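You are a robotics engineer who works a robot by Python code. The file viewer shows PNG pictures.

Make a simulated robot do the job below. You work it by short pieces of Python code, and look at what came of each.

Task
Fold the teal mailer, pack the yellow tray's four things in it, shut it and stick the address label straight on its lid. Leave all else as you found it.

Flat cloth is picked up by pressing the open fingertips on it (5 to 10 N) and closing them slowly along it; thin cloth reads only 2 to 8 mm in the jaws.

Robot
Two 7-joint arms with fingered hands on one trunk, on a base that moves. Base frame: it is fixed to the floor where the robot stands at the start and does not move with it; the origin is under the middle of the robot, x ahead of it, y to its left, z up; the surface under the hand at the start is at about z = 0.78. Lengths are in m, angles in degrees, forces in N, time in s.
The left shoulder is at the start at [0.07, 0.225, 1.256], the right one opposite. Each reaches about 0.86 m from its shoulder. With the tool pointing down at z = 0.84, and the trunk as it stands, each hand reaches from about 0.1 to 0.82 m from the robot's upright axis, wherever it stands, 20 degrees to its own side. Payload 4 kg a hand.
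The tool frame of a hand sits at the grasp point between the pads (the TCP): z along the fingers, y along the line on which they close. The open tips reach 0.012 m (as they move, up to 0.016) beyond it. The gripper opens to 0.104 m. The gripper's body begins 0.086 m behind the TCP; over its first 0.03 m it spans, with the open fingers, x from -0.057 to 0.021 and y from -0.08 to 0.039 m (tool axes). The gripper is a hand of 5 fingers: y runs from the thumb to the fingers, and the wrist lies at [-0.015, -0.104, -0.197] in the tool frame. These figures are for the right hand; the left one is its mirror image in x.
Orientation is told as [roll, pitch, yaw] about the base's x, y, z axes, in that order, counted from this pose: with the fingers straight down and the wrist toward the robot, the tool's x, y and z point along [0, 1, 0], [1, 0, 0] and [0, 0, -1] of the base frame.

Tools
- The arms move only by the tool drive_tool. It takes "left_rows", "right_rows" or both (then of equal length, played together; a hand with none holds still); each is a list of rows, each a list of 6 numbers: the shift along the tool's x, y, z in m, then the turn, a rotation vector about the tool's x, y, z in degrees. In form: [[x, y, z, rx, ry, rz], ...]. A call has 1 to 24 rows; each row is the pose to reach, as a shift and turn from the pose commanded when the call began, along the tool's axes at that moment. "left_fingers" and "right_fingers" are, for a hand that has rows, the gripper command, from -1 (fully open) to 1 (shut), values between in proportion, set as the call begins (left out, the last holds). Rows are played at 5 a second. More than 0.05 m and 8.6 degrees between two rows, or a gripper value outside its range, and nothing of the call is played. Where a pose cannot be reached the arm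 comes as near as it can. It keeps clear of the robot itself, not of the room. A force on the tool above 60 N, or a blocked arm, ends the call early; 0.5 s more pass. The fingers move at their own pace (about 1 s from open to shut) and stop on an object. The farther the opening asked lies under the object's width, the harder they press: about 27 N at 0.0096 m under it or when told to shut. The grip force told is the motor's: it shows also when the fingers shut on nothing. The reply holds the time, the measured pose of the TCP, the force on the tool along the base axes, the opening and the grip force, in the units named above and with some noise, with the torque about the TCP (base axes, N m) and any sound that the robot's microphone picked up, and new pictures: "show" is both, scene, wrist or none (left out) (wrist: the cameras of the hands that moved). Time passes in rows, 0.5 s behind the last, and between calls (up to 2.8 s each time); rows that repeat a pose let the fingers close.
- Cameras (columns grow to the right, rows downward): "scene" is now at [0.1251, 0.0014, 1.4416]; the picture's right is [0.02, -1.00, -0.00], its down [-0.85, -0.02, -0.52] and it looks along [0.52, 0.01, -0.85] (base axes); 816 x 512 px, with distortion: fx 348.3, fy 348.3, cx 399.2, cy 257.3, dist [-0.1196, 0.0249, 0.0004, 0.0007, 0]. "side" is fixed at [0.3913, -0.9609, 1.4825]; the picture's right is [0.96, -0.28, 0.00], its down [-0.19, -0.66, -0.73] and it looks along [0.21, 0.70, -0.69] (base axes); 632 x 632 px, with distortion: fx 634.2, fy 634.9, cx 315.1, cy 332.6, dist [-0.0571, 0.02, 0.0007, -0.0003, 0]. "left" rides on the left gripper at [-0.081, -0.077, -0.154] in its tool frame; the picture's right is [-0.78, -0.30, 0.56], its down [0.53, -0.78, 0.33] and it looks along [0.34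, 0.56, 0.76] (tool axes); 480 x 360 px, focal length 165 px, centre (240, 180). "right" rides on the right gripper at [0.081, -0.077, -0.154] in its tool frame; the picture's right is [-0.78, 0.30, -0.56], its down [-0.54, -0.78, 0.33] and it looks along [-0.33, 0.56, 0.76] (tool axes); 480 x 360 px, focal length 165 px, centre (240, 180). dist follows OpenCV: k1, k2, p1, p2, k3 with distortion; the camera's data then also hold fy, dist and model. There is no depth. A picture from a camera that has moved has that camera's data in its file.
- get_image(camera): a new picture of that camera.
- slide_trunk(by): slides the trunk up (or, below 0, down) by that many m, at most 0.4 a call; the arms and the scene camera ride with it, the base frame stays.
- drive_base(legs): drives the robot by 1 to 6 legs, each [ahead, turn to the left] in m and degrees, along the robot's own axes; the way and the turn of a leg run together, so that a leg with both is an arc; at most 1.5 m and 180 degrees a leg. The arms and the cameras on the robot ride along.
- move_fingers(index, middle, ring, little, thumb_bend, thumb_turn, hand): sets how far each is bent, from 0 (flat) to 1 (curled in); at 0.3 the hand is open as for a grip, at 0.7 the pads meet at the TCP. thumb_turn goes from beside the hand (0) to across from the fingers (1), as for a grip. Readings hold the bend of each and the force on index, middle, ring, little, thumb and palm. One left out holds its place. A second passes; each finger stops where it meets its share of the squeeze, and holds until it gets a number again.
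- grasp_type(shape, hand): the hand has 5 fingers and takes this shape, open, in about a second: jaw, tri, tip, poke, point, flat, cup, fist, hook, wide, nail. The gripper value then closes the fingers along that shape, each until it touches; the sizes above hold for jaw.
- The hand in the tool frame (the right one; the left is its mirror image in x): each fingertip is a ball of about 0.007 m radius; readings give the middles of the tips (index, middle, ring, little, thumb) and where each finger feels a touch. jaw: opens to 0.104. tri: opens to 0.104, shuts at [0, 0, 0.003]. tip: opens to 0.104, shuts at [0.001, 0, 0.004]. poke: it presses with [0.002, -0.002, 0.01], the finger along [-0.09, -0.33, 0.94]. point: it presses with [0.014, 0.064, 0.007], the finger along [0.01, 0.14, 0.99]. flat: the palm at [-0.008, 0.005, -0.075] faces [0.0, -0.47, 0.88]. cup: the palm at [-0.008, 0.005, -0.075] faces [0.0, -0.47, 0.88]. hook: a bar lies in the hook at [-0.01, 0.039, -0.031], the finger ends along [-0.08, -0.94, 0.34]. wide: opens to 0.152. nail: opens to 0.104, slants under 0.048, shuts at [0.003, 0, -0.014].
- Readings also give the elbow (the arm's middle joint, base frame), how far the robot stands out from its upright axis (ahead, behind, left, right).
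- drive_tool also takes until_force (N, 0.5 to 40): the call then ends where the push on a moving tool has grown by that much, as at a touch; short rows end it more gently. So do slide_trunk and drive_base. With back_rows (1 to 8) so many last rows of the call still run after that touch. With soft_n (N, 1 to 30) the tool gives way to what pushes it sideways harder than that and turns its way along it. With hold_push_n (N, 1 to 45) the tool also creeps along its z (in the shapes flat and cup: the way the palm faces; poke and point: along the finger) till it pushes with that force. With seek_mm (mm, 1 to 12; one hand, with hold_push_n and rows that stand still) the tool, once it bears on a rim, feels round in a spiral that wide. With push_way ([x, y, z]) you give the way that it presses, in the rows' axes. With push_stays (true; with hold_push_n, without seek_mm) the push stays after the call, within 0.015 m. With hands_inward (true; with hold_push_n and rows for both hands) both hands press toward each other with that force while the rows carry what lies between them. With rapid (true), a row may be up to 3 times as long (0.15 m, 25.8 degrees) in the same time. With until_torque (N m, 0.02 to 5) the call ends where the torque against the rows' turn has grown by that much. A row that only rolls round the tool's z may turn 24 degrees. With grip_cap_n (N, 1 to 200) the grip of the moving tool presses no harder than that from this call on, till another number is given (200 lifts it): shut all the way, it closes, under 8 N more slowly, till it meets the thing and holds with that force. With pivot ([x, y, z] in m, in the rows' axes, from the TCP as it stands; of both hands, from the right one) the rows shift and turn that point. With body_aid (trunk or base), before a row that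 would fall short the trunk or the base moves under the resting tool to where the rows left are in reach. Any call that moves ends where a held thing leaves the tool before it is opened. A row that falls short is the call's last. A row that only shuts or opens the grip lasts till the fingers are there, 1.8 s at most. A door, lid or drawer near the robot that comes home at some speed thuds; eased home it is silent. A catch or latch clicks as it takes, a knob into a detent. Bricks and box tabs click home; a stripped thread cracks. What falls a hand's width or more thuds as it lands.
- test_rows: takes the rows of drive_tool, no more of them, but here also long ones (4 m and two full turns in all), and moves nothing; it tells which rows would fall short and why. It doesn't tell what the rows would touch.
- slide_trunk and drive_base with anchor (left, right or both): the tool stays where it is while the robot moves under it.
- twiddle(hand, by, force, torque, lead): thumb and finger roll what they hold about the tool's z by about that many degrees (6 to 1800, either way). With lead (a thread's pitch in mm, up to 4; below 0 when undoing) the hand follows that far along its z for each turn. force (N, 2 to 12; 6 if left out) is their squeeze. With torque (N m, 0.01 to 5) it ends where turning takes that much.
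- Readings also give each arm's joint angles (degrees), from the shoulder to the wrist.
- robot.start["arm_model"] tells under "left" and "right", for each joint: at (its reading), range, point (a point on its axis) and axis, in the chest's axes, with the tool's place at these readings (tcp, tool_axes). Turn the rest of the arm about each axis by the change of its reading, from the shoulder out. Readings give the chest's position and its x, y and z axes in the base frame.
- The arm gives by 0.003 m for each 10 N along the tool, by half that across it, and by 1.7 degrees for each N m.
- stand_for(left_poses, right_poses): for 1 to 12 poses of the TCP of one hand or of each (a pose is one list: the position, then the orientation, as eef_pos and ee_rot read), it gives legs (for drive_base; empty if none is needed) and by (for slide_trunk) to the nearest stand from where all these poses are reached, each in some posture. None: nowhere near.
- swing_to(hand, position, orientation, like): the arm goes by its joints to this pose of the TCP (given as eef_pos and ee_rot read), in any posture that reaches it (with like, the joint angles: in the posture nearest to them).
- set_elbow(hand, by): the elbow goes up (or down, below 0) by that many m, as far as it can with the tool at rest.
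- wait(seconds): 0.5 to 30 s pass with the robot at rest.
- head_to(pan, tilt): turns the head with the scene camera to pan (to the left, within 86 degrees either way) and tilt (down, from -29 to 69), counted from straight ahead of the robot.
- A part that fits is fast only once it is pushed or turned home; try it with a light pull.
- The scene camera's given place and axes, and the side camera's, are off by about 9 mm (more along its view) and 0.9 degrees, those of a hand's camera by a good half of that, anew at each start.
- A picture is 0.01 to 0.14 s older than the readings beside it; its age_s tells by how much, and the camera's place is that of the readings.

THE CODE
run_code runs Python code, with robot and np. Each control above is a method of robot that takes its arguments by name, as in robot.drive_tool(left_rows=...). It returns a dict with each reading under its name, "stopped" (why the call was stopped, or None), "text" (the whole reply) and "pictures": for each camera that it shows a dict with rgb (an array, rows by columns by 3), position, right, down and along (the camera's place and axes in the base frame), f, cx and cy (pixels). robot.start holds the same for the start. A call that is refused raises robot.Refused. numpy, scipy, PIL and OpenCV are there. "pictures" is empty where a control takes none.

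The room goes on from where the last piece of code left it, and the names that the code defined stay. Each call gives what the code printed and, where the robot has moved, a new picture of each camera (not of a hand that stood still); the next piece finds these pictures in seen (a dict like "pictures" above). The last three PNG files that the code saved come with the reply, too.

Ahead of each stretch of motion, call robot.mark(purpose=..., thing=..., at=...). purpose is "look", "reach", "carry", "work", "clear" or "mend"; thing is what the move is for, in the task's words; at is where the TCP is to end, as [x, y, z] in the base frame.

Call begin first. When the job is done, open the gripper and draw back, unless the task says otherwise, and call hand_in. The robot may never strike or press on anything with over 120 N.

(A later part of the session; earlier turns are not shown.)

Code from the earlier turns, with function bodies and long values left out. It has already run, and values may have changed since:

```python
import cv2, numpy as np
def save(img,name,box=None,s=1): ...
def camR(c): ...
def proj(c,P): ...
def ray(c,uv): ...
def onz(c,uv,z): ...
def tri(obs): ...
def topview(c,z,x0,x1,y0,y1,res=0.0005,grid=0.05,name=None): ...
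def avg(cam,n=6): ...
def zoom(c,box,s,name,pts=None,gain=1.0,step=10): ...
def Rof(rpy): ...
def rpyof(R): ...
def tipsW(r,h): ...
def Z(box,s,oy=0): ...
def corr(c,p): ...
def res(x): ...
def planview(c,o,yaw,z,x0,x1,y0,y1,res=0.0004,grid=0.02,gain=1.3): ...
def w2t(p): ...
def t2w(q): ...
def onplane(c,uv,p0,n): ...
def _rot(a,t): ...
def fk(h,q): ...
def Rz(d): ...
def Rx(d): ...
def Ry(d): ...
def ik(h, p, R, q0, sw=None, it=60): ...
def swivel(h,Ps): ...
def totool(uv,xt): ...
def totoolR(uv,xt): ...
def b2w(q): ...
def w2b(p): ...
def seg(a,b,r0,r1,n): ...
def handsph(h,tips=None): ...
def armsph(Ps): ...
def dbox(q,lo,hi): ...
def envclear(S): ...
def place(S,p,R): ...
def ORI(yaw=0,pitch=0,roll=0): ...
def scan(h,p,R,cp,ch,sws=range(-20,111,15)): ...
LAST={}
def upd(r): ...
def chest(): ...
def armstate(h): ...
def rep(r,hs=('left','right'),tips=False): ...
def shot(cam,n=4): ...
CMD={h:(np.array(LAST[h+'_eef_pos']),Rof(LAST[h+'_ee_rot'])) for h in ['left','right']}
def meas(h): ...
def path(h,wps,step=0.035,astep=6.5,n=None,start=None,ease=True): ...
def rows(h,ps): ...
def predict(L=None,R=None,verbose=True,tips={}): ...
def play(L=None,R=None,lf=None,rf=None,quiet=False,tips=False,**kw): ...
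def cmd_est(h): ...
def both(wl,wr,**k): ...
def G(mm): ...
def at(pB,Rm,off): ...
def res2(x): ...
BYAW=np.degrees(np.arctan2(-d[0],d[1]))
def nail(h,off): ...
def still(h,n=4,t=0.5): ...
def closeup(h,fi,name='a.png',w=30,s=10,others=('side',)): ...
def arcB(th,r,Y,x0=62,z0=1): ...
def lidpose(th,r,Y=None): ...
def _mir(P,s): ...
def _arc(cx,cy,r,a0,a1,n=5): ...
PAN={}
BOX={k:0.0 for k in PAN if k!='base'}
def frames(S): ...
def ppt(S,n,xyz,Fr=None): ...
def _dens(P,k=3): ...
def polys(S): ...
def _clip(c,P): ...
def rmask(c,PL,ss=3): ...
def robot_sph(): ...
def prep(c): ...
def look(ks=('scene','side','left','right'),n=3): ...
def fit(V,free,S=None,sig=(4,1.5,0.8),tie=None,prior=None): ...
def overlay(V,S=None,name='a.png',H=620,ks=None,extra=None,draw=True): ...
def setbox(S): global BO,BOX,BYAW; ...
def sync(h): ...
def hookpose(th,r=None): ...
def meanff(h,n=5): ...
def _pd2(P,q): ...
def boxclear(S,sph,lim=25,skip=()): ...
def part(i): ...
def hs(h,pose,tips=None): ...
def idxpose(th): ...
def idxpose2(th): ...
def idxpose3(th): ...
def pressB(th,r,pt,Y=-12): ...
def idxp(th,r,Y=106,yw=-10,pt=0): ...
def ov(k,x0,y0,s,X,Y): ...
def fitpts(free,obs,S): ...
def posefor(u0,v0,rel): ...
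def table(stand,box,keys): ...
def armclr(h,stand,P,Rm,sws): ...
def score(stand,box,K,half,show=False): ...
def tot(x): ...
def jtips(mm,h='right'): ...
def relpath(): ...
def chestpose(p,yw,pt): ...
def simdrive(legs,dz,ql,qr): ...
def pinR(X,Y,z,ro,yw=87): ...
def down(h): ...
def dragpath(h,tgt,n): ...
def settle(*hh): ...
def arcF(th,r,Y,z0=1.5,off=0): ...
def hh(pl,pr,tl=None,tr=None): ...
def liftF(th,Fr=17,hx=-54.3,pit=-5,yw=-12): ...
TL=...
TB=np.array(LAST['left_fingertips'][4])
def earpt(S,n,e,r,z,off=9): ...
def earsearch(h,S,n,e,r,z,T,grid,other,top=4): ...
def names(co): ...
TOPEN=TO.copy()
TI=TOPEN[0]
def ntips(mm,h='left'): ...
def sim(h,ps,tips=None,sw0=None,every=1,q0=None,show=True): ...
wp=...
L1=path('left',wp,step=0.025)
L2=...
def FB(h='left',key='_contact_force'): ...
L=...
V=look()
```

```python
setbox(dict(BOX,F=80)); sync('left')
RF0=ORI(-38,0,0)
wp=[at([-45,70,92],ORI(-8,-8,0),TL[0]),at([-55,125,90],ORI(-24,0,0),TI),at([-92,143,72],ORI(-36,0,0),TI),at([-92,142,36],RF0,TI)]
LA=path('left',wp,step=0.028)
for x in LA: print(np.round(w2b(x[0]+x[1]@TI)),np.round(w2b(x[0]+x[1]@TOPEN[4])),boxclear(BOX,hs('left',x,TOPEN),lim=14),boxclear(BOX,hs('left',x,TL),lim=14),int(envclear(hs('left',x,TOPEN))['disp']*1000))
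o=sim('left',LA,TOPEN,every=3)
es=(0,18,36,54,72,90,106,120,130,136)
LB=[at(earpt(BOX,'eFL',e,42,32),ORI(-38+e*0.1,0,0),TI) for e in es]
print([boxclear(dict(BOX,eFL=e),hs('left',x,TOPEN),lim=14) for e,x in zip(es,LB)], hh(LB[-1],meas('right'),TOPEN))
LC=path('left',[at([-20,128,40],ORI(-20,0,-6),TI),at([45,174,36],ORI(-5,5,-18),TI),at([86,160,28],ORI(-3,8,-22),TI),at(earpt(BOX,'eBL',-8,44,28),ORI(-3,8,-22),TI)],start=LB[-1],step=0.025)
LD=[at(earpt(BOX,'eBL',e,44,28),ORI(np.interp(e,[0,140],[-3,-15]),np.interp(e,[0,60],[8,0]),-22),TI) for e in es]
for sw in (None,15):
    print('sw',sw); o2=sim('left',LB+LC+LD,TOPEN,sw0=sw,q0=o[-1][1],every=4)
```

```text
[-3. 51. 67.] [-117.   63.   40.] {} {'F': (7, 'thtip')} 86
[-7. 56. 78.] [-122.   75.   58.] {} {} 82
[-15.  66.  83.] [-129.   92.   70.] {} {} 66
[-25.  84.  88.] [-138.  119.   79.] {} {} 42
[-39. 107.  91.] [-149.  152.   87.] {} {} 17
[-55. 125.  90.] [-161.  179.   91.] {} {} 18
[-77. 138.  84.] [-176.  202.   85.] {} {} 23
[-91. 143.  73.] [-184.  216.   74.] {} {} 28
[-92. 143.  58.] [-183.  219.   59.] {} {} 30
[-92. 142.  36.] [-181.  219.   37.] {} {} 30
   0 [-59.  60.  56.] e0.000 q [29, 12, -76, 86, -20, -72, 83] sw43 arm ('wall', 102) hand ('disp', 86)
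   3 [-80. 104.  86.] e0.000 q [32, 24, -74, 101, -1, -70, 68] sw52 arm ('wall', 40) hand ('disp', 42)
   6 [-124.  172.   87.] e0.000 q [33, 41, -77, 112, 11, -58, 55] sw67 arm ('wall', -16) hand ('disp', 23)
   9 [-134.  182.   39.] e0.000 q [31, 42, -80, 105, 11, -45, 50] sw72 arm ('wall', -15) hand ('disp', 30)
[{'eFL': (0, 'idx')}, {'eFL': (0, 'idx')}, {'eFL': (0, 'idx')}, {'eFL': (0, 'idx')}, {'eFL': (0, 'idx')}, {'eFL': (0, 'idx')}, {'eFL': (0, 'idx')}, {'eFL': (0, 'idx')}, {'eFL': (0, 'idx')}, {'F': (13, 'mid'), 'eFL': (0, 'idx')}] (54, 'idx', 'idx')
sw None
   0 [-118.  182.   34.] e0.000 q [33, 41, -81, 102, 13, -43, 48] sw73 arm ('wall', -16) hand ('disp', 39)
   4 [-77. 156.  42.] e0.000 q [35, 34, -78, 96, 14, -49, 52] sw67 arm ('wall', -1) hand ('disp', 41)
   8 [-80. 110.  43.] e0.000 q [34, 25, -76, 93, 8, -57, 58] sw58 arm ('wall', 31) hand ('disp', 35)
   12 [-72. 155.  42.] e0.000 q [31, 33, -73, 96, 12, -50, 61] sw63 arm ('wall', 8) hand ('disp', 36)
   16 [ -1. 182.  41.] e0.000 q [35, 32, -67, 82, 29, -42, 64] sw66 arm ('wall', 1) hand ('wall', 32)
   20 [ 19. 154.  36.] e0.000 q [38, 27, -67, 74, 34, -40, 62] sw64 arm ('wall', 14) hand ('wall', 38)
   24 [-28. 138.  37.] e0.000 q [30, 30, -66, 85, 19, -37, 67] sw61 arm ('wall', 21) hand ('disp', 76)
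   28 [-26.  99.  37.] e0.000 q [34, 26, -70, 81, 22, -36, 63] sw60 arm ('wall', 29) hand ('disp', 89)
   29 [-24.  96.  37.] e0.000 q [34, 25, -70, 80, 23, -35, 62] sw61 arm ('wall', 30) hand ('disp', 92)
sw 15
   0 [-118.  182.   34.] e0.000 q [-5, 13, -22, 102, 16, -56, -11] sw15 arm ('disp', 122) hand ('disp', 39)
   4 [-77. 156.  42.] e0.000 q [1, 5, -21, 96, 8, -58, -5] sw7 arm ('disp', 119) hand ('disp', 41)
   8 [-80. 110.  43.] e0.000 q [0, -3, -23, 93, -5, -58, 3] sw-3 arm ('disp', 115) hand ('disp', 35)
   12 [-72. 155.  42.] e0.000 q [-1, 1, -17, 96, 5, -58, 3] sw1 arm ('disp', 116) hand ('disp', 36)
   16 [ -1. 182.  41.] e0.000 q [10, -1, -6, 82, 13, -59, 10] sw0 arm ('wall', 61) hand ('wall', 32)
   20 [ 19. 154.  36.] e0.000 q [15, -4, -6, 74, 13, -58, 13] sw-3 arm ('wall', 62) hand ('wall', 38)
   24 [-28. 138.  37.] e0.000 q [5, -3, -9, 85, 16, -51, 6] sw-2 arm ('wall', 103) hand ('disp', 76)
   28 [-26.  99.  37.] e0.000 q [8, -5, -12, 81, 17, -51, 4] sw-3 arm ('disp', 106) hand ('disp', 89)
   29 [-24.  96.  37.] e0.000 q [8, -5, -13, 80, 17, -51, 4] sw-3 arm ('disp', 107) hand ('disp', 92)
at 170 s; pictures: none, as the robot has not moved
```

```python
robot.mark(purpose='reach',thing='teal mailer front left ear',at=list(map(float,LA[-1][0])))
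r=play(L=LA[:4],lf=-1,tips=True); print(LAST['left_fingertips'])
def elbow_by(h,sw):
    cp_,Rc_=chest(); q=np.array(LAST[h+'_joint angles'],float); p,Rm=CMD[h]
    q2,e=ik(h,Rc_.T@(p-cp_),Rc_.T@Rm,q,sw=sw); return float(fk(h,q2)[2][3][2]-fk(h,q)[2][3][2])
by=elbow_by('left',12); print(by)
r=robot.set_elbow(hand='left',by=by); rep(r,['left']); print(w2b(CMD['left'][0]))
TOPEN=np.array(LAST['left_fingertips']); TI=TOPEN[0]; print(TOPEN)
o=sim('left',LA[4:],TOPEN,every=2)
```

```text
t 171.8 stopped None right_touch: [[0.0047, 0.0541, 0.0096], -, -, -, [-0.004, -0.0519, 0.0099]]
  left B [-79.8 103.7  86.6] rot [0.2, -4.7, 9.4] F [0.6, 0.3, 0.4] w 0.1019 ff [0.0, 0.0, 0.1, 0.0, 0.1, 0.1] q [31.9, 24.2, -74.1, 101.2, -1.1, -69.5, 68.3] sw 53 ('wall', 40)
    tips B [[-25.7, 89.6, 88.0], [-85.8, 114.5, 133.7], [-84.8, 129.9, 141.0], [-83.2, 141.6, 148.6], [-137.4, 117.3, 79.3]]
[[-0.0001, 0.0559, 0.0032], [0.0091, -0.0046, -0.0476], [0.0243, -0.0069, -0.0551], [0.0361, -0.0076, -0.0627], [-0.0013, -0.0595, 0.0024]]
-0.06661202474326922
t 173.0 stopped None right_touch: [[0.0047, 0.0544, 0.0104], -, -, -, [-0.0046, -0.0524, 0.0105]]
  left B [-80.  103.9  86.5] rot [0.1, -4.7, 9.5] F [0.0, -0.6, -0.1] w 0.1019 ff [0.0, 0.0, 0.1, 0.1, 0.1, 0.0] q [9.0, 10.9, -44.0, 101.2, -10.9, -66.6, 39.3] sw 19 ('disp', 137)
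[-79.93775217 104.29686928  86.03005558]
[[-0.0001  0.0559  0.0032]
 [ 0.0091 -0.0046 -0.0476]
 [ 0.0243 -0.0069 -0.0551]
 [ 0.0361 -0.0076 -0.0627]
 [-0.0013 -0.0595  0.0024]]
   0 [-92. 132.  91.] e0.000 q [9, 17, -43, 106, -3, -67, 34] sw24 arm ('wall', 128) hand ('disp', 18)
   2 [-124.  172.   87.] e0.000 q [6, 28, -43, 112, 10, -63, 25] sw35 arm ('wall', 87) hand ('disp', 22)
   4 [-135.  183.   61.] e0.000 q [6, 32, -45, 109, 15, -55, 19] sw42 arm ('wall', 72) hand ('disp', 29)
   5 [-134.  182.   39.] e0.000 q [6, 31, -46, 105, 15, -51, 18] sw42 arm ('wall', 75) hand ('disp', 29)
at 173 s; pictures: scene, left, side
```

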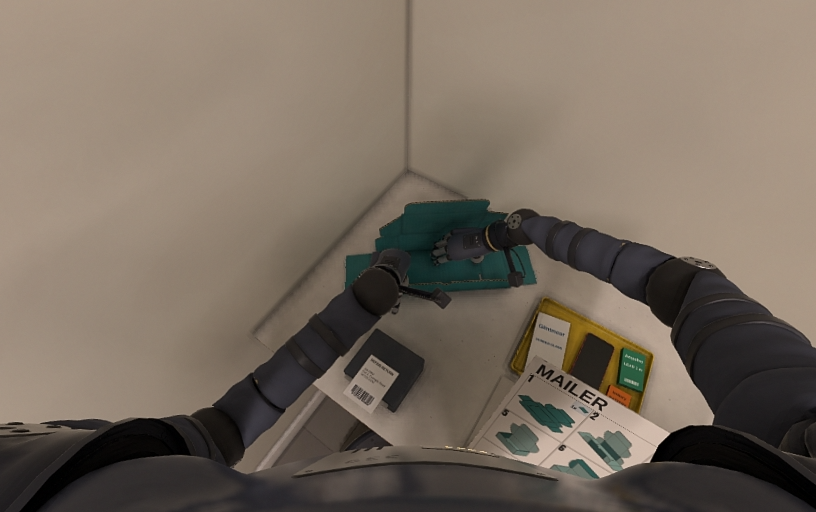

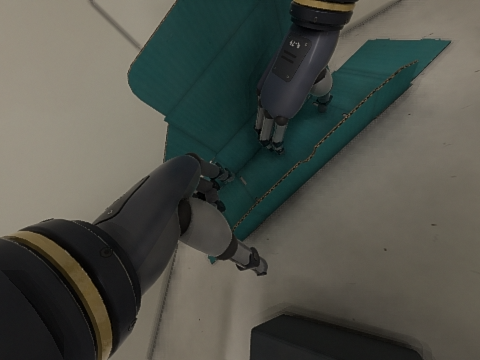

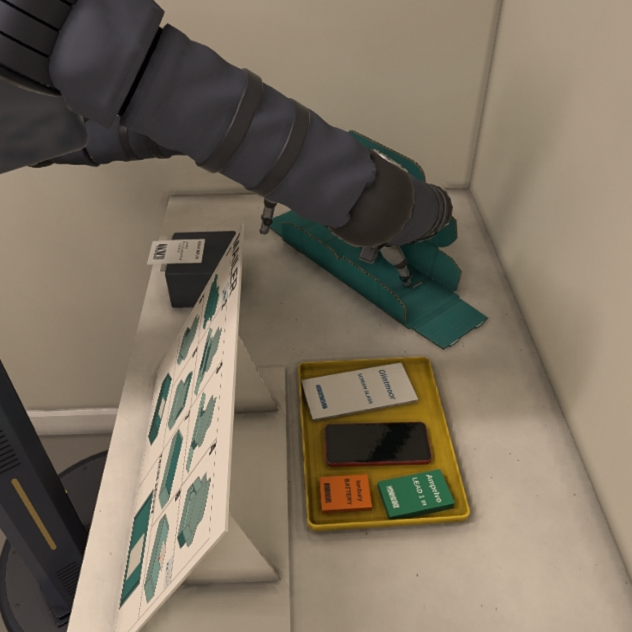

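```python
wp=[at([-55,125,94],ORI(-26,0,0),TI),at([-92,143,74],ORI(-37,0,0),TI),at([-91,142,36],RF0,TI)]
LA=path('left',wp,step=0.028)
LB=[at(earpt(BOX,'eFL',e,42,32),ORI(-38+e*0.1,0,0),TI) for e in es]
r=play(L=LA,quiet=True); print(r['stopped'],r['left_finger forces'],r['left_contact_force'])
if not r['stopped'] and max(r['left_finger forces'])<1:
    robot.mark(purpose='work',thing='teal mailer front left ear',at=list(map(float,LB[-1][0])))
    r=play(L=LB,tips=True); print(FB(),r.get('left_touch'))
V=look(); overlay(V,dict(BOX,eFL=132),name='a.png')
```

```text
None [0.1, 0.1, 0.0, 0.0, 0.1, 0.0] [0.2, 0.2, -0.3]
t 177.0 stopped None left_touch: [[-0.0099, 0.0478, -0.0148], -, -, -, -] right_touch: [[0.0054, 0.0537, 0.0106], -, -, -, [-0.0045, -0.0524, 0.0104]]
  left B [-82.2  98.   42.8] rot [-0.3, 0.1, -0.5] F [0.2, 1.5, -0.1] w 0.1031 ff [0.6, 0.0, 0.1, 0.0, 0.0, 0.0] q [11.6, 11.6, -44.5, 92.7, -0.1, -59.8, 28.7] sw 23 ('disp', 122)
    tips B [[-30.2, 72.6, 40.0], [-82.5, 108.4, 90.4], [-78.3, 123.2, 97.8], [-74.0, 134.3, 105.3], [-137.0, 121.4, 40.5]]
[ 0.79  1.29 -0.1 ] [[-0.0099, 0.0478, -0.0148], None, None, None, None]
at 177 s; pictures: scene, left, side, a.png
```

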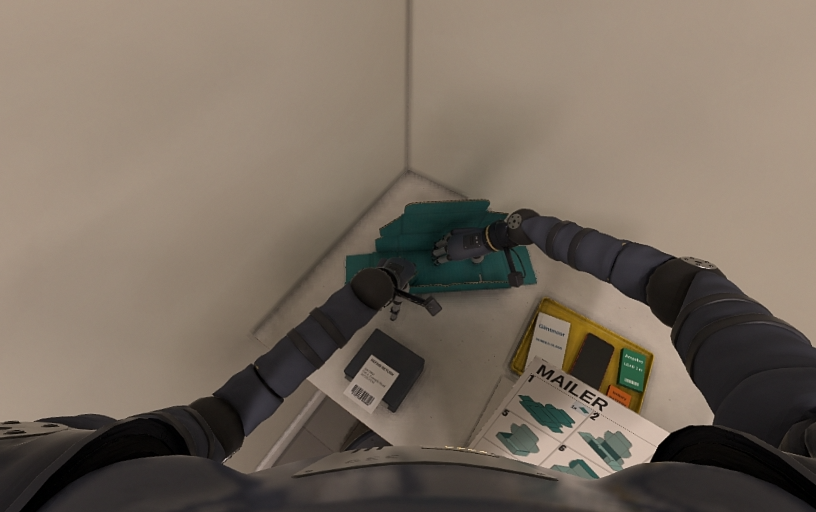

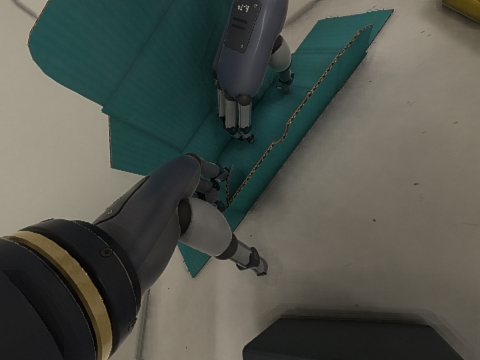

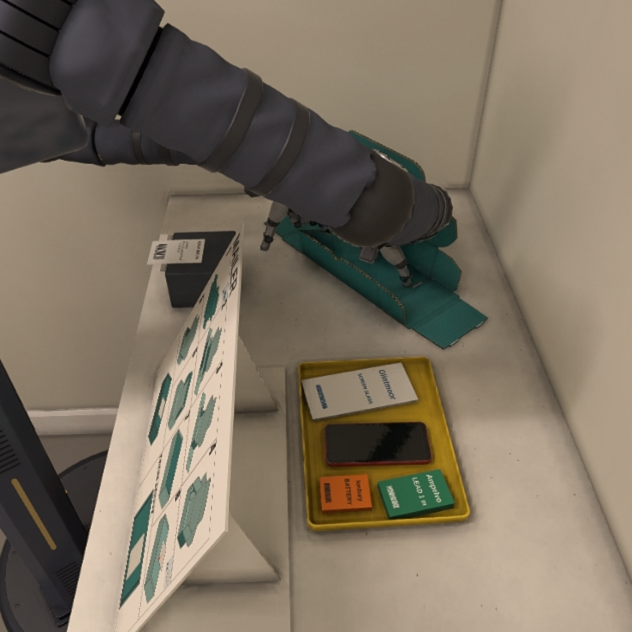

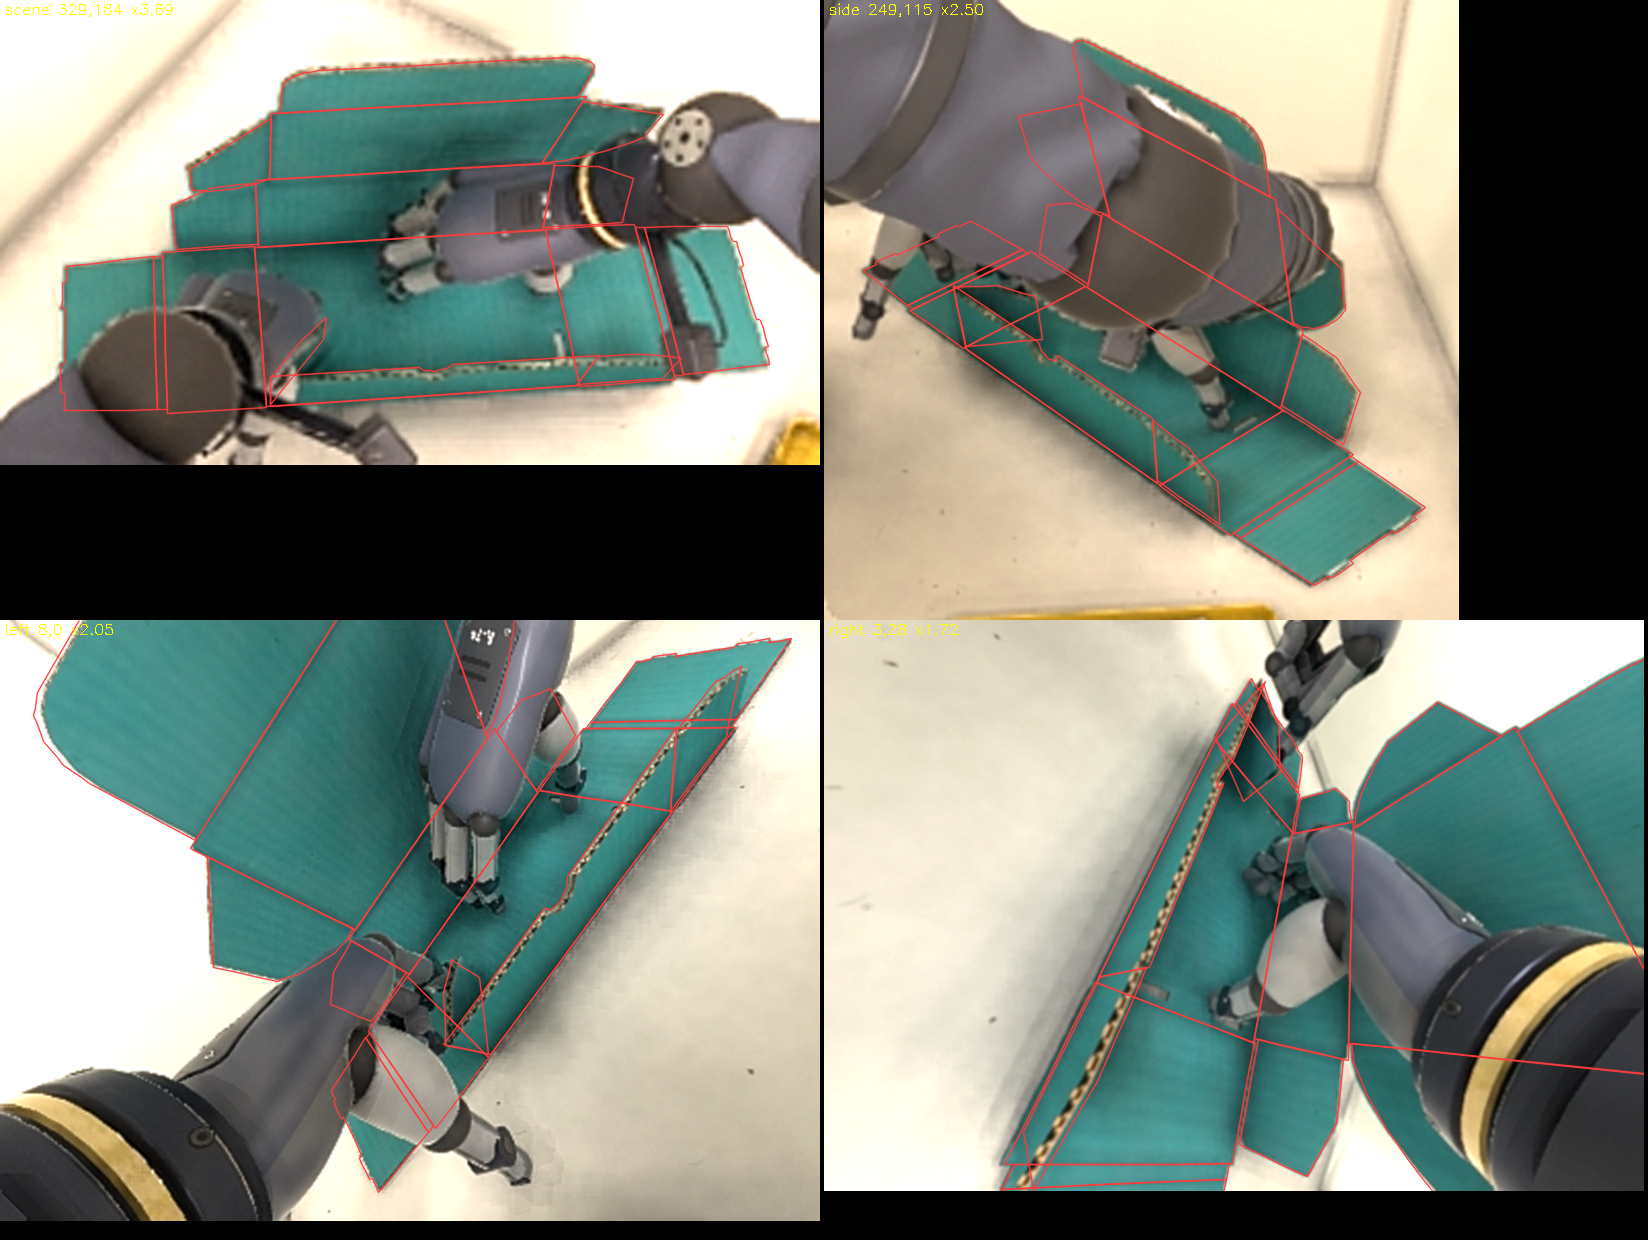

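```python
r=robot.wait(seconds=5); upd(r); print(FB('left','_mean force'),r['left_finger forces'])
S2=dict(BOX,eFL=75)
RB0=ORI(-3,8,-24)
LC=[at(earpt(BOX,'eFL',e,43,32),ORI(-24,0,0),TI) for e in (130,118,103,86)]
LC+=path('left',[at([-12,135,38],ORI(-19,1,-8),TI),at([45,176,36],ORI(-6,5,-19),TI),at([86,164,28],RB0,TI),at(earpt(BOX,'eBL',-10,44,27),RB0,TI)],start=LC[-1],step=0.028)
for x in LC[3:]: print(np.round(w2b(x[0]+x[1]@TI)),boxclear(S2,hs('left',x,TOPEN),lim=15))
o=sim('left',LC,TOPEN,every=4)
robot.mark(purpose='reach',thing='teal mailer back left ear',at=list(map(float,LC[-1][0])))
r=play(L=LC,tips=True)
V=look(); overlay(V,S2,name='a.png')
```

```text
[0.52 0.45 0.23] [0.6, 0.0, 0.0, 0.1, 0.1, 0.0]
[-25. 112.  40.] {'eFL': (-8, 'idx')}
[-20. 123.  39.] {'eFL': (0, 'idx')}
[-12. 135.  38.] {'eFL': (11, 'idx')}
[  2. 152.  37.] {}
[ 25. 169.  37.] {}
[ 46. 176.  36.] {}
[ 72. 168.  32.] {'eBL': (4, 'idxtip')}
[ 87. 163.  28.] {'eBL': (11, 'idx')}
[ 83. 142.  25.] {'eBL': (4, 'idx')}
   0 [-80. 102.  43.] e0.000 q [12, 12, -44, 92, 0, -60, 29] sw22 arm ('disp', 122) hand ('disp', 41)
   4 [-72. 143.  43.] e0.000 q [10, 17, -40, 95, 7, -57, 28] sw28 arm ('wall', 119) hand ('disp', 34)
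   8 [ -9. 183.  44.] e0.000 q [15, 18, -30, 84, 23, -53, 32] sw30 arm ('wall', 63) hand ('wall', 36)
   11 [ 28. 146.  35.] e0.000 q [22, 11, -30, 71, 26, -50, 32] sw25 arm ('wall', 57) hand ('wall', 37)
t 184.9 stopped None right_touch: [[0.0043, 0.0537, 0.01], -, -, -, [-0.0038, -0.0524, 0.0098]]
  left B [ 29.2 145.6  35.6] rot [-24.1, 8.1, 20.8] F [0.4, 0.0, 0.1] w 0.104 ff [0.0, 0.0, 0.0, 0.1, 0.0, 0.1] q [22.6, 11.8, -31.2, 70.5, 27.0, -49.5, 33.4] sw 27 ('wall', 57)
    tips B [[86.0, 141.4, 25.0], [31.8, 173.3, 75.6], [30.5, 190.3, 76.5], [30.9, 204.2, 78.7], [-30.0, 146.7, 42.3]]
at 185 s; pictures: scene, left, side, a.png
```

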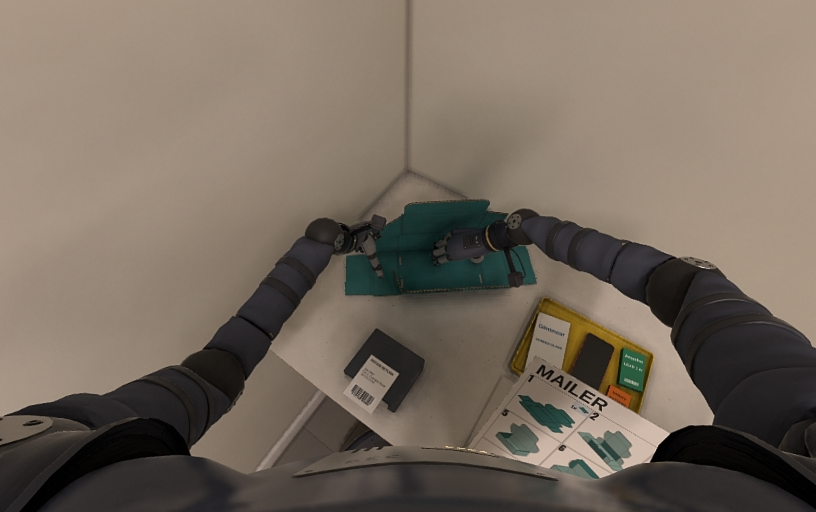

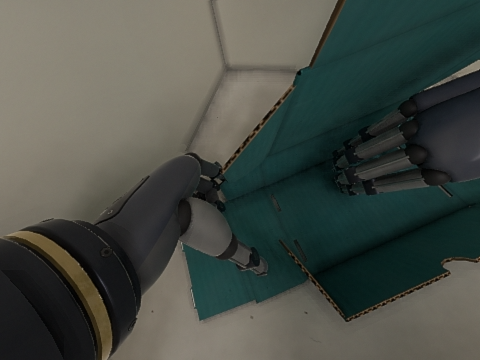

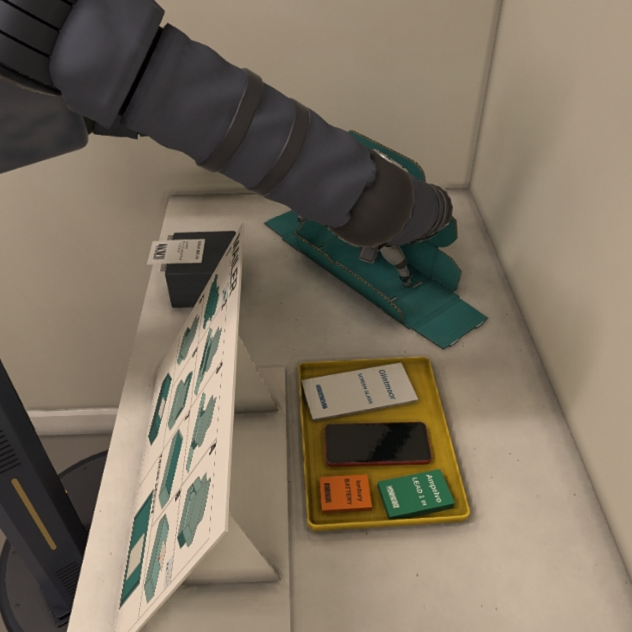

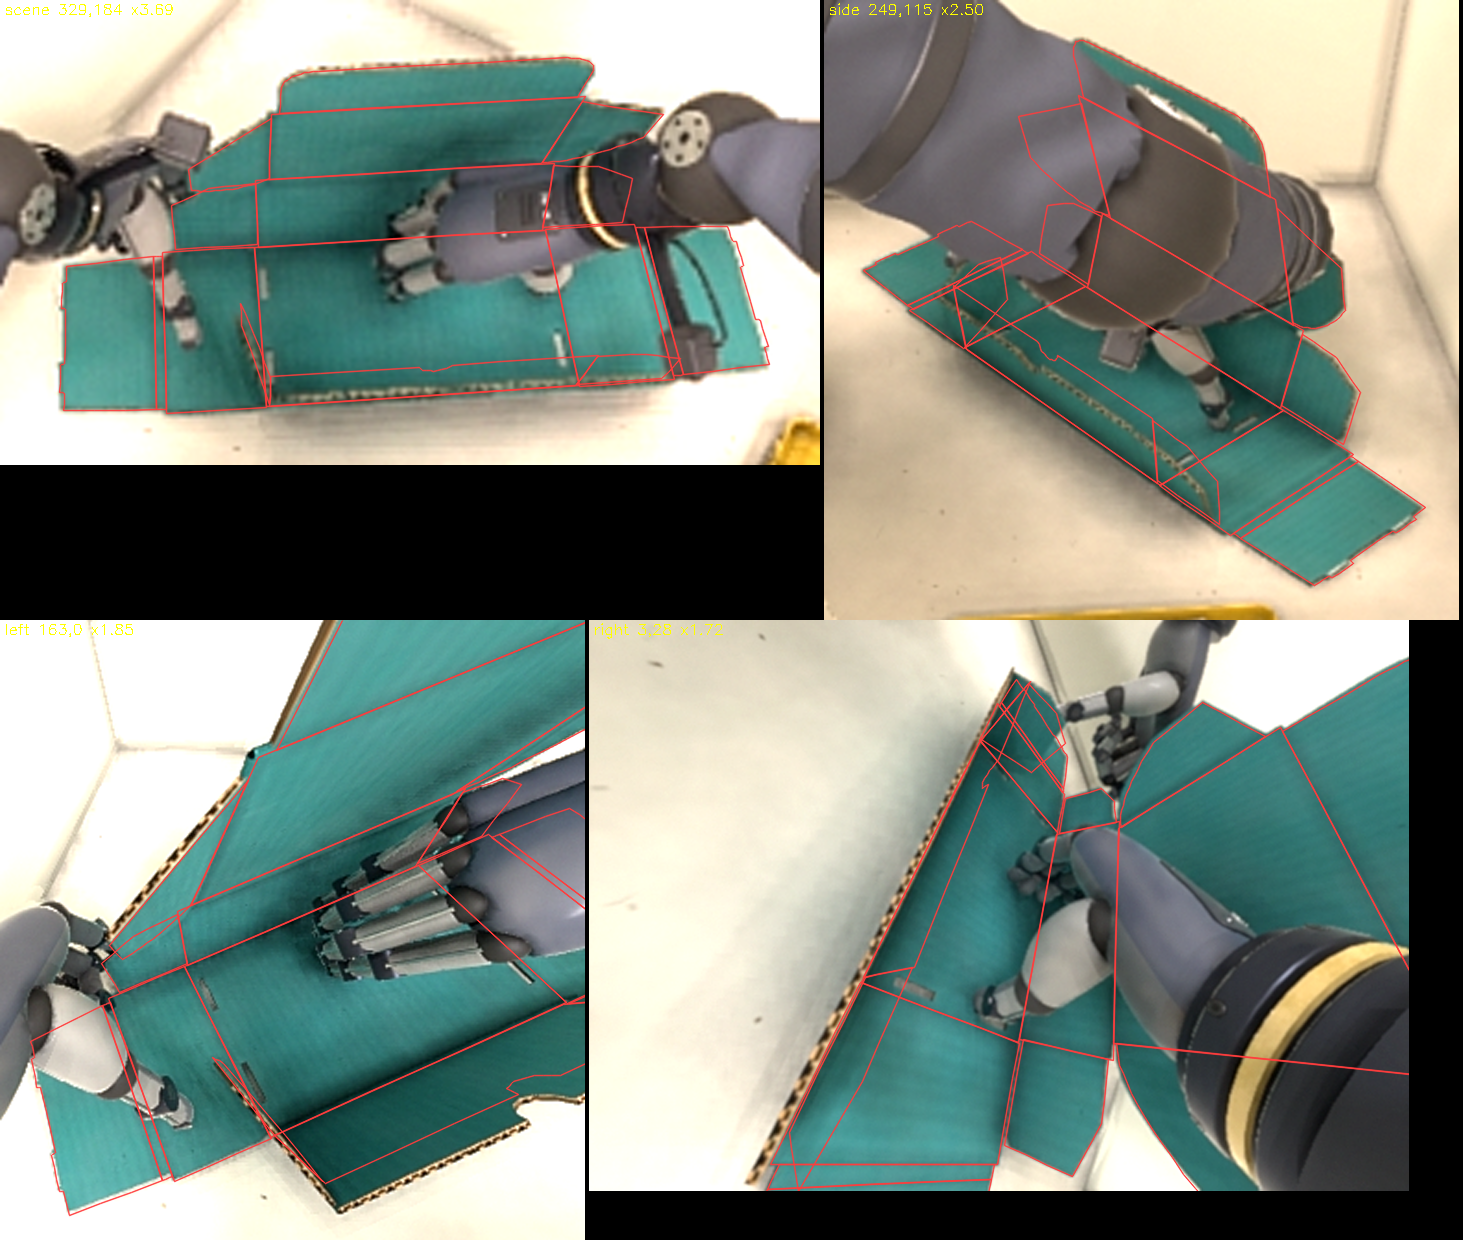

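```python
setbox(dict(BOX,F=66,eFL=75))
es=(0,16,34,52,70,88,104,118,129,136)
LD=[at(earpt(BOX,'eBL',e,44,27),ORI(np.interp(e,[0,60,136],[-3,-10,-24]),np.interp(e,[0,60],[8,0]),-24),TI) for e in es]
for e,x in zip(es,LD): print(e,np.round(w2b(x[0]+x[1]@TOPEN[4])),boxclear(dict(BOX,eBL=e),hs('left',x,TOPEN),lim=18))
o=sim('left',LD,TOPEN,every=4); print(hh(LD[-1],meas('right'),TOPEN))
```

```text
0 [-38. 149.  44.] {'eBL': (-3, 'idx')}
16 [-51. 154.  42.] {'eBL': (-2, 'idx')}
34 [-64. 155.  40.] {'eBL': (-1, 'idx'), 'fL': (11, 'idx')}
52 [-76. 152.  37.] {'eBL': (1, 'idxtip'), 'fL': (9, 'idx')}
70 [-84. 146.  37.] {'eBL': (1, 'idxtip'), 'fL': (12, 'idx')}
88 [-88. 140.  38.] {'eBL': (1, 'idxtip'), 'fL': (15, 'palm')}
104 [-87. 133.  38.] {'eBL': (1, 'idxtip'), 'fL': (11, 'mid')}
118 [-84. 127.  38.] {'eBL': (1, 'idxtip'), 'eFL': (17, 'mid'), 'fL': (7, 'palm')}
129 [-79. 123.  37.] {'F': (14, 'thtip'), 'eBL': (1, 'idxtip'), 'eFL': (12, 'thumb'), 'fL': (2, 'palm')}
136 [-75. 121.  36.] {'F': (12, 'thtip'), 'eBL': (1, 'idxtip'), 'eFL': (9, 'thumb'), 'fL': (-1, 'ring')}
   0 [ 21. 148.  37.] e0.000 q [21, 13, -31, 73, 26, -50, 34] sw27 arm ('wall', 60) hand ('wall', 40)
   4 [-25. 136.  38.] e0.000 q [13, 17, -34, 83, 27, -43, 29] sw30 arm ('wall', 91) hand ('wall', 79)
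   8 [-23. 102.  39.] e0.000 q [20, 16, -41, 77, 39, -42, 17] sw34 arm ('wall', 92) hand ('disp', 90)
   9 [-20.  99.  38.] e0.000 q [22, 16, -41, 75, 41, -42, 15] sw35 arm ('wall', 90) hand ('wall', 90)
(49, 'idxtip', 'mid')
at 185 s; pictures: none, as the robot has not moved
```

```python
LD=[at(earpt(BOX,'eBL',e,44,27),ORI(np.interp(e,[0,60,136],[-3,-10,-22]),np.interp(e,[0,60,136],[8,0,-4]),-24),TI) for e in es]
robot.mark(purpose='work',thing='teal mailer back left ear',at=list(map(float,LD[-1][0])))
r=play(L=LD,tips=True); print(FB(),r.get('left_touch'))
V=look(); overlay(V,dict(BOX,eBL=132),name='a.png')
def sweepclear(S,side='L',dl=40,phis=range(20,91,5),dls=range(40,181,10)):
    # smallest X gap between lid/flap and the side's panels over the swing
    Fr=frames(S); pts=[]
    for n in ('lid','f'+side):
        P=np.array(PAN[n][3],float); g=np.array([(x,y) for x in np.arange(125,246,3) for y in np.arange(-146,147,3)],float); g=g[_pd2(PAN[n][3],g)<0.01]; pts.append(ppt(S,n,g,Fr)*1000)
    pts=np.vstack(pts); out=[]
    for ph,d in [(p,dl) for p in phis]+[(90,d) for d in dls if d>dl]:
        T_=dict(S); T_.update({'o'+side:ph,'s'+side:d/2,'i'+side:d/2}); F2=frames(T_); m=99
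        for n in ('o'+side,'i'+side):
            Rm,t=F2[n]; q=(pts-t)@Rm; ya=np.abs(q[:,1]); lo,hi=(102.5,166.5) if n[0]=='o' else (173,234)
            k=(np.abs(q[:,2])<3.5)&(ya>lo)&(ya<hi)
            if k.any(): m=min(m,(q[k,0]-1.5-(62 if n[0]=='o' else 59-3.5*(ya[k]-173)/60)).min())
        out.append((round(m),ph,d))
    return min(out)
for B,lid,fL in ((79,29,22),(79,29,0),(79,20,0),(79,15,10),(75,25,0),(72,25,22),(70,25,10),(65,25,22),(82,10,0)):
    print(B,lid,fL,[sweepclear(dict(BOX,B=B,lid=lid,fL=fL),dl=d) for d in (30,60,90)])
```

```text
t 187.3 stopped None left_touch: [[-0.0042, 0.0678, 0.0057], -, -, -, -] right_touch: [[0.0057, 0.054, 0.0106], -, -, -, [-0.0033, -0.0519, 0.0108]]
  left B [-21.4  96.2  33.8] rot [-24.1, -4.1, 2.1] F [-1.6, 0.5, -0.6] w 0.104 ff [0.8, 0.0, 0.0, 0.0, 0.0, 0.1] q [19.3, 16.3, -41.6, 76.2, 37.1, -35.9, 17.5] sw 35 ('wall', 98)
    tips B [[33.9, 72.5, 35.8], [-18.0, 124.7, 73.1], [-13.8, 141.3, 73.6], [-9.5, 154.5, 75.6], [-77.2, 116.2, 27.9]]
[-1.26  1.11 -0.6 ] [[-0.0042, 0.0678, 0.0057], None, None, None, None]
79 29 22 [(-23, 60, 30), (-18, 45, 60), (-8, 30, 90)]
79 29 0 [(-5, 75, 30), (0, 50, 60), (6, 35, 90)]
79 20 0 [(6, 70, 30), (8, 50, 60), (11, 35, 90)]
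79 15 10 [(3, 55, 30), (5, 45, 60), (8, 30, 90)]
75 25 0 [(9, 70, 30), (11, 55, 60), (15, 35, 90)]
72 25 22 [(-3, 60, 30), (-1, 45, 60), (6, 35, 90)]
70 25 10 [(11, 55, 30), (13, 40, 60), (17, 30, 90)]
65 25 22 [(11, 60, 30), (12, 45, 60), (17, 35, 90)]
82 10 0 [(9, 90, 30), (9, 85, 60), (9, 90, 90)]
at 187 s; pictures: scene, left, side, a.png
```

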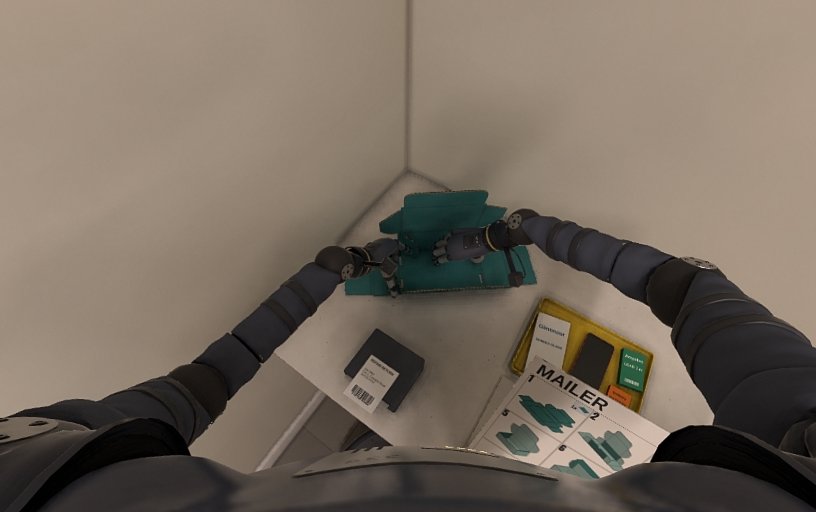

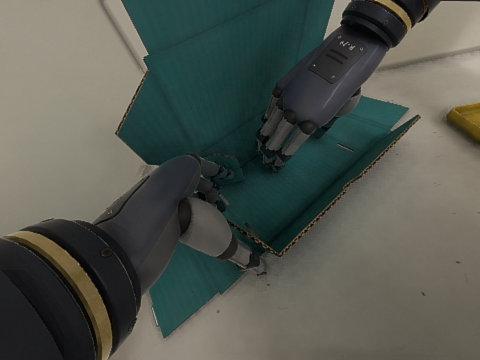

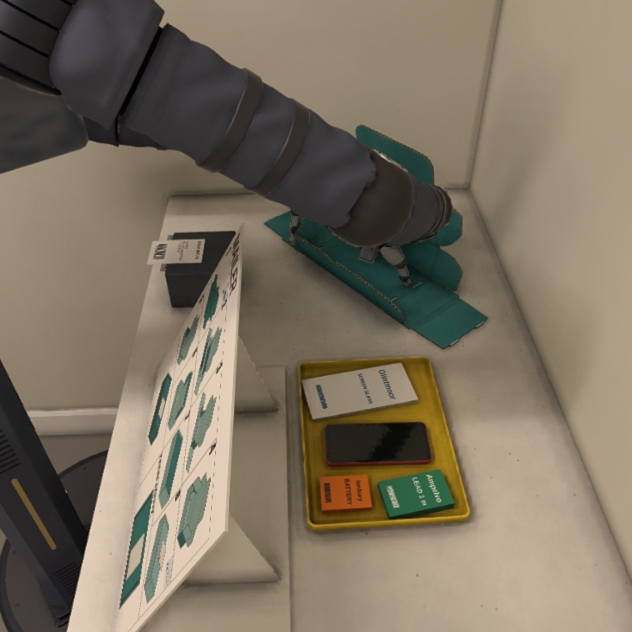

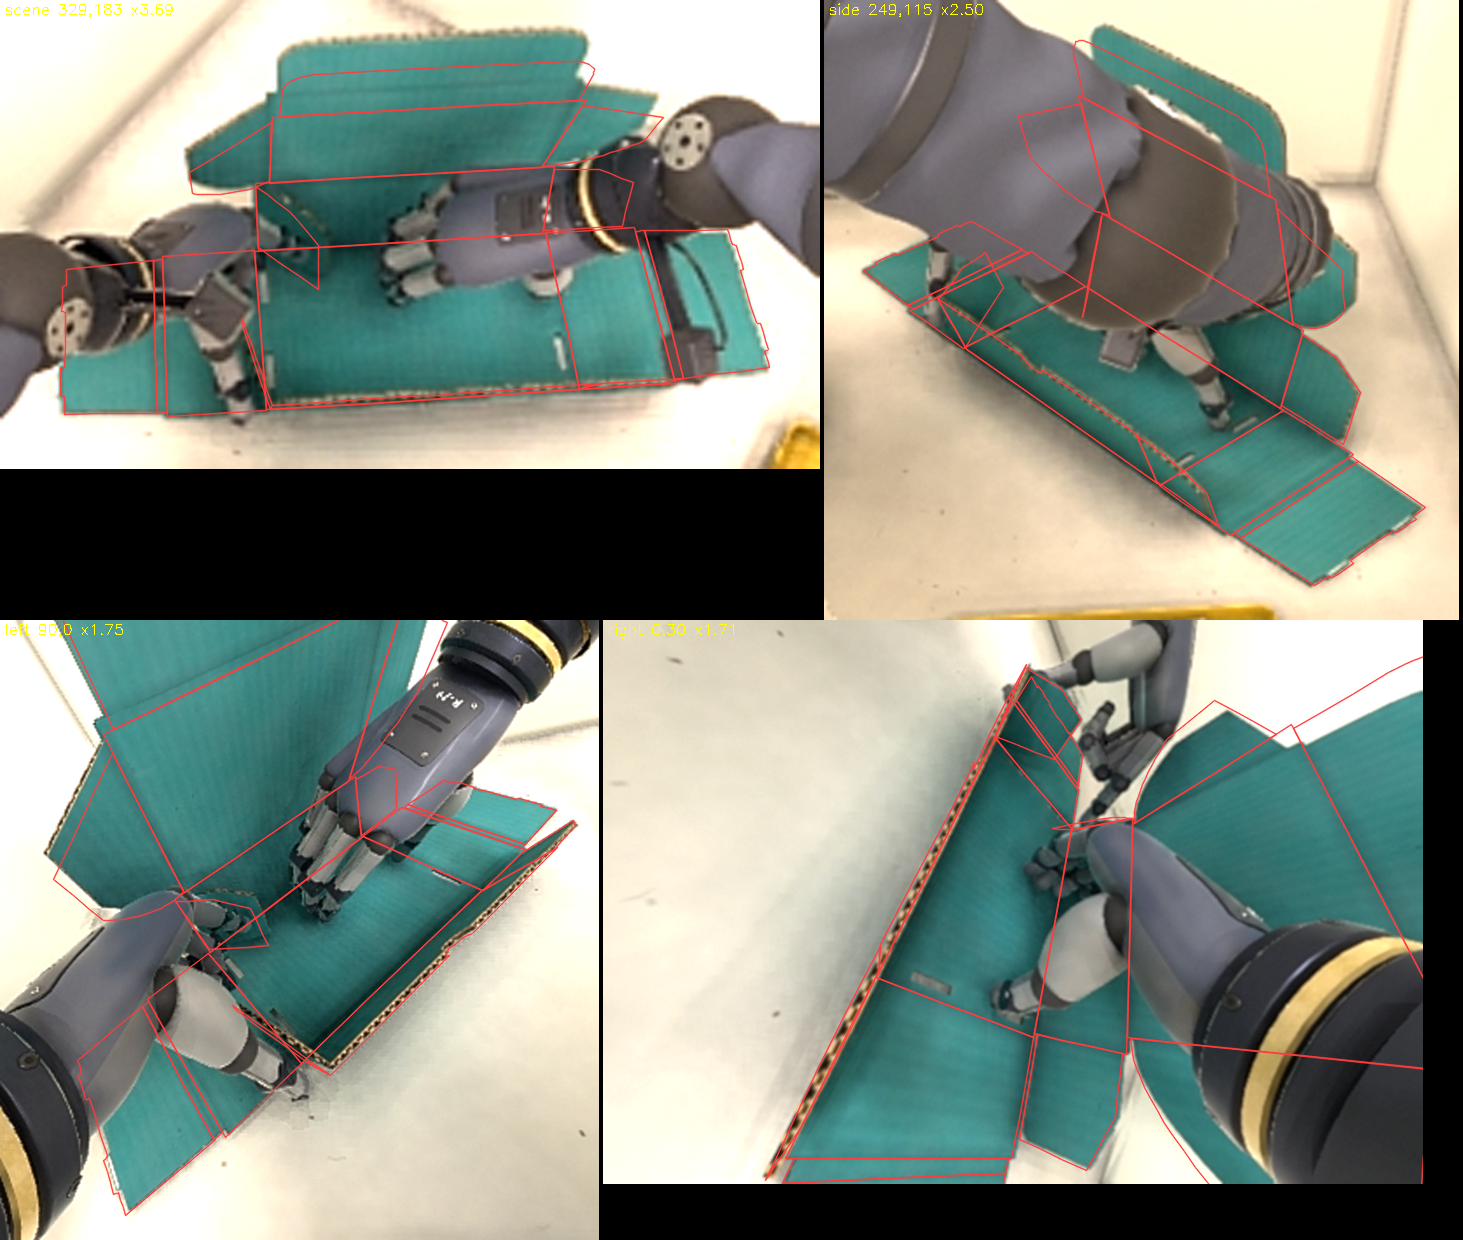

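```python
S=fit(V,['x','y','yaw','B','lid','fL','fR','tuck'],dict(BOX,eBL=135,B=73,F=67,lid=28),sig=(3,1.5,0.8)); overlay(V,S)
print([sweepclear(S,dl=d) for d in (30,60,90)])
```

```text
fit {'x': 740.7, 'y': -101.6, 'yaw': 24.1, 'B': 76.7, 'lid': 26.1, 'fL': 27.3, 'fR': 0.5, 'tuck': -2.0} sd [0.1 0.1 0.1 0.1 0.1 0.6 0.7 0.8] rms 0.080
[(-20, 60, 30), (-16, 45, 60), (-6, 35, 90)]
at 187 s; pictures: a.png
```

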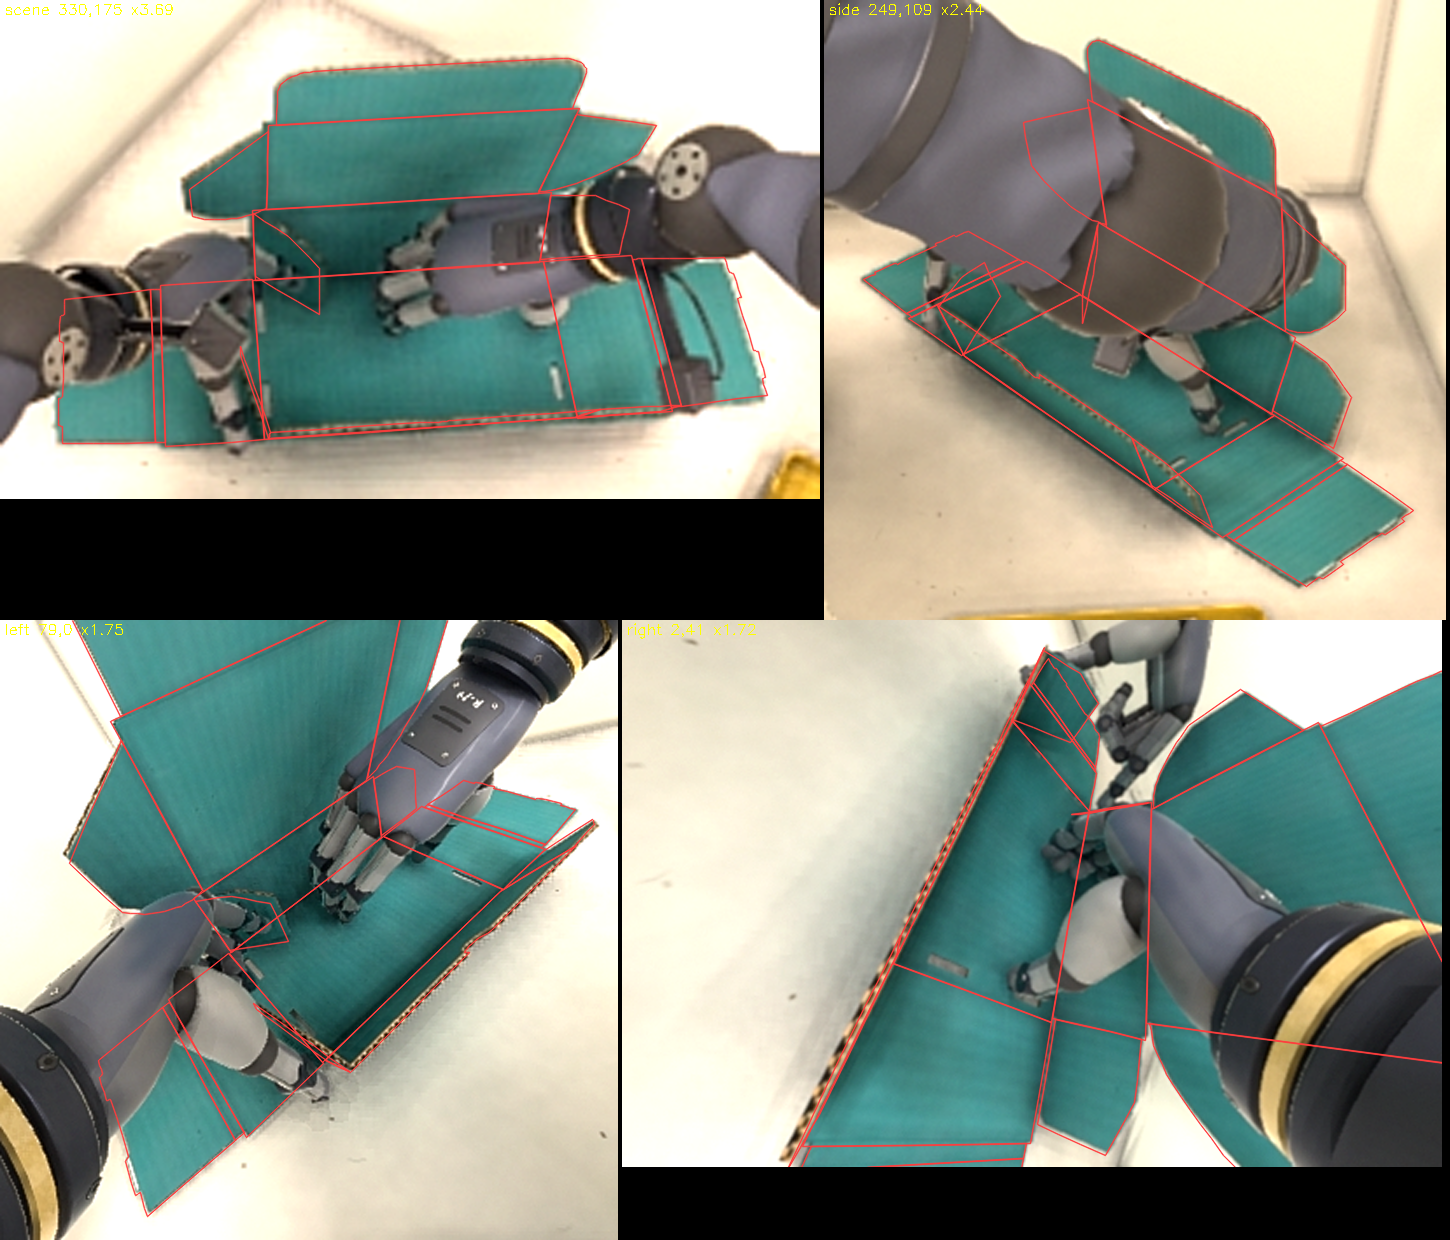

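```python
setbox(dict(S,fL=24)); p,Rm=CMD['left']; dirw=Rz(BYAW)@[1,0,0]; dy=Rz(BYAW)@[0,1,0]
L=[(p+dirw*0.003*i-dy*0.0005*i+[0,0,0.0004*i],Rm) for i in (1,2,3)]
r=play(L=L,quiet=True); r=robot.wait(seconds=3); rep(r,['left'],True); print(FB('left','_mean force'))
V=look(); S=fit(V,['B','lid','fL'],dict(BOX,eBL=145,B=70),sig=(4,2,0.8)); overlay(V,S); print([sweepclear(S,dl=d) for d in (30,60,90)])
```

```text
t 191.4 stopped None left_touch: [[-0.003, 0.0671, 0.0062], -, -, -, -] right_touch: [[0.0047, 0.0542, 0.0098], -, -, -, [-0.004, -0.052, 0.0103]]
  left B [-11.8  96.2  35.8] rot [-24.1, -4.1, 2.1] F [-0.7, -0.5, 0.0] w 0.104 ff [0.6, 0.1, 0.1, 0.0, 0.1, 0.0] q [20.6, 15.8, -41.8, 74.6, 38.1, -35.9, 16.8] sw 35 ('wall', 96)
    tips B [[43.4, 72.9, 37.7], [-8.3, 124.7, 75.1], [-4.1, 141.3, 75.6], [0.3, 154.5, 77.6], [-67.5, 116.4, 29.9]]
[-0.54  0.26 -0.09]
fit {'B': 69.5, 'lid': 24.8, 'fL': 23.1} sd [0.1 0.1 0.7] rms 0.076
[(2, 60, 30), (3, 45, 60), (10, 35, 90)]
at 191 s; pictures: scene, left, side, a.png
```

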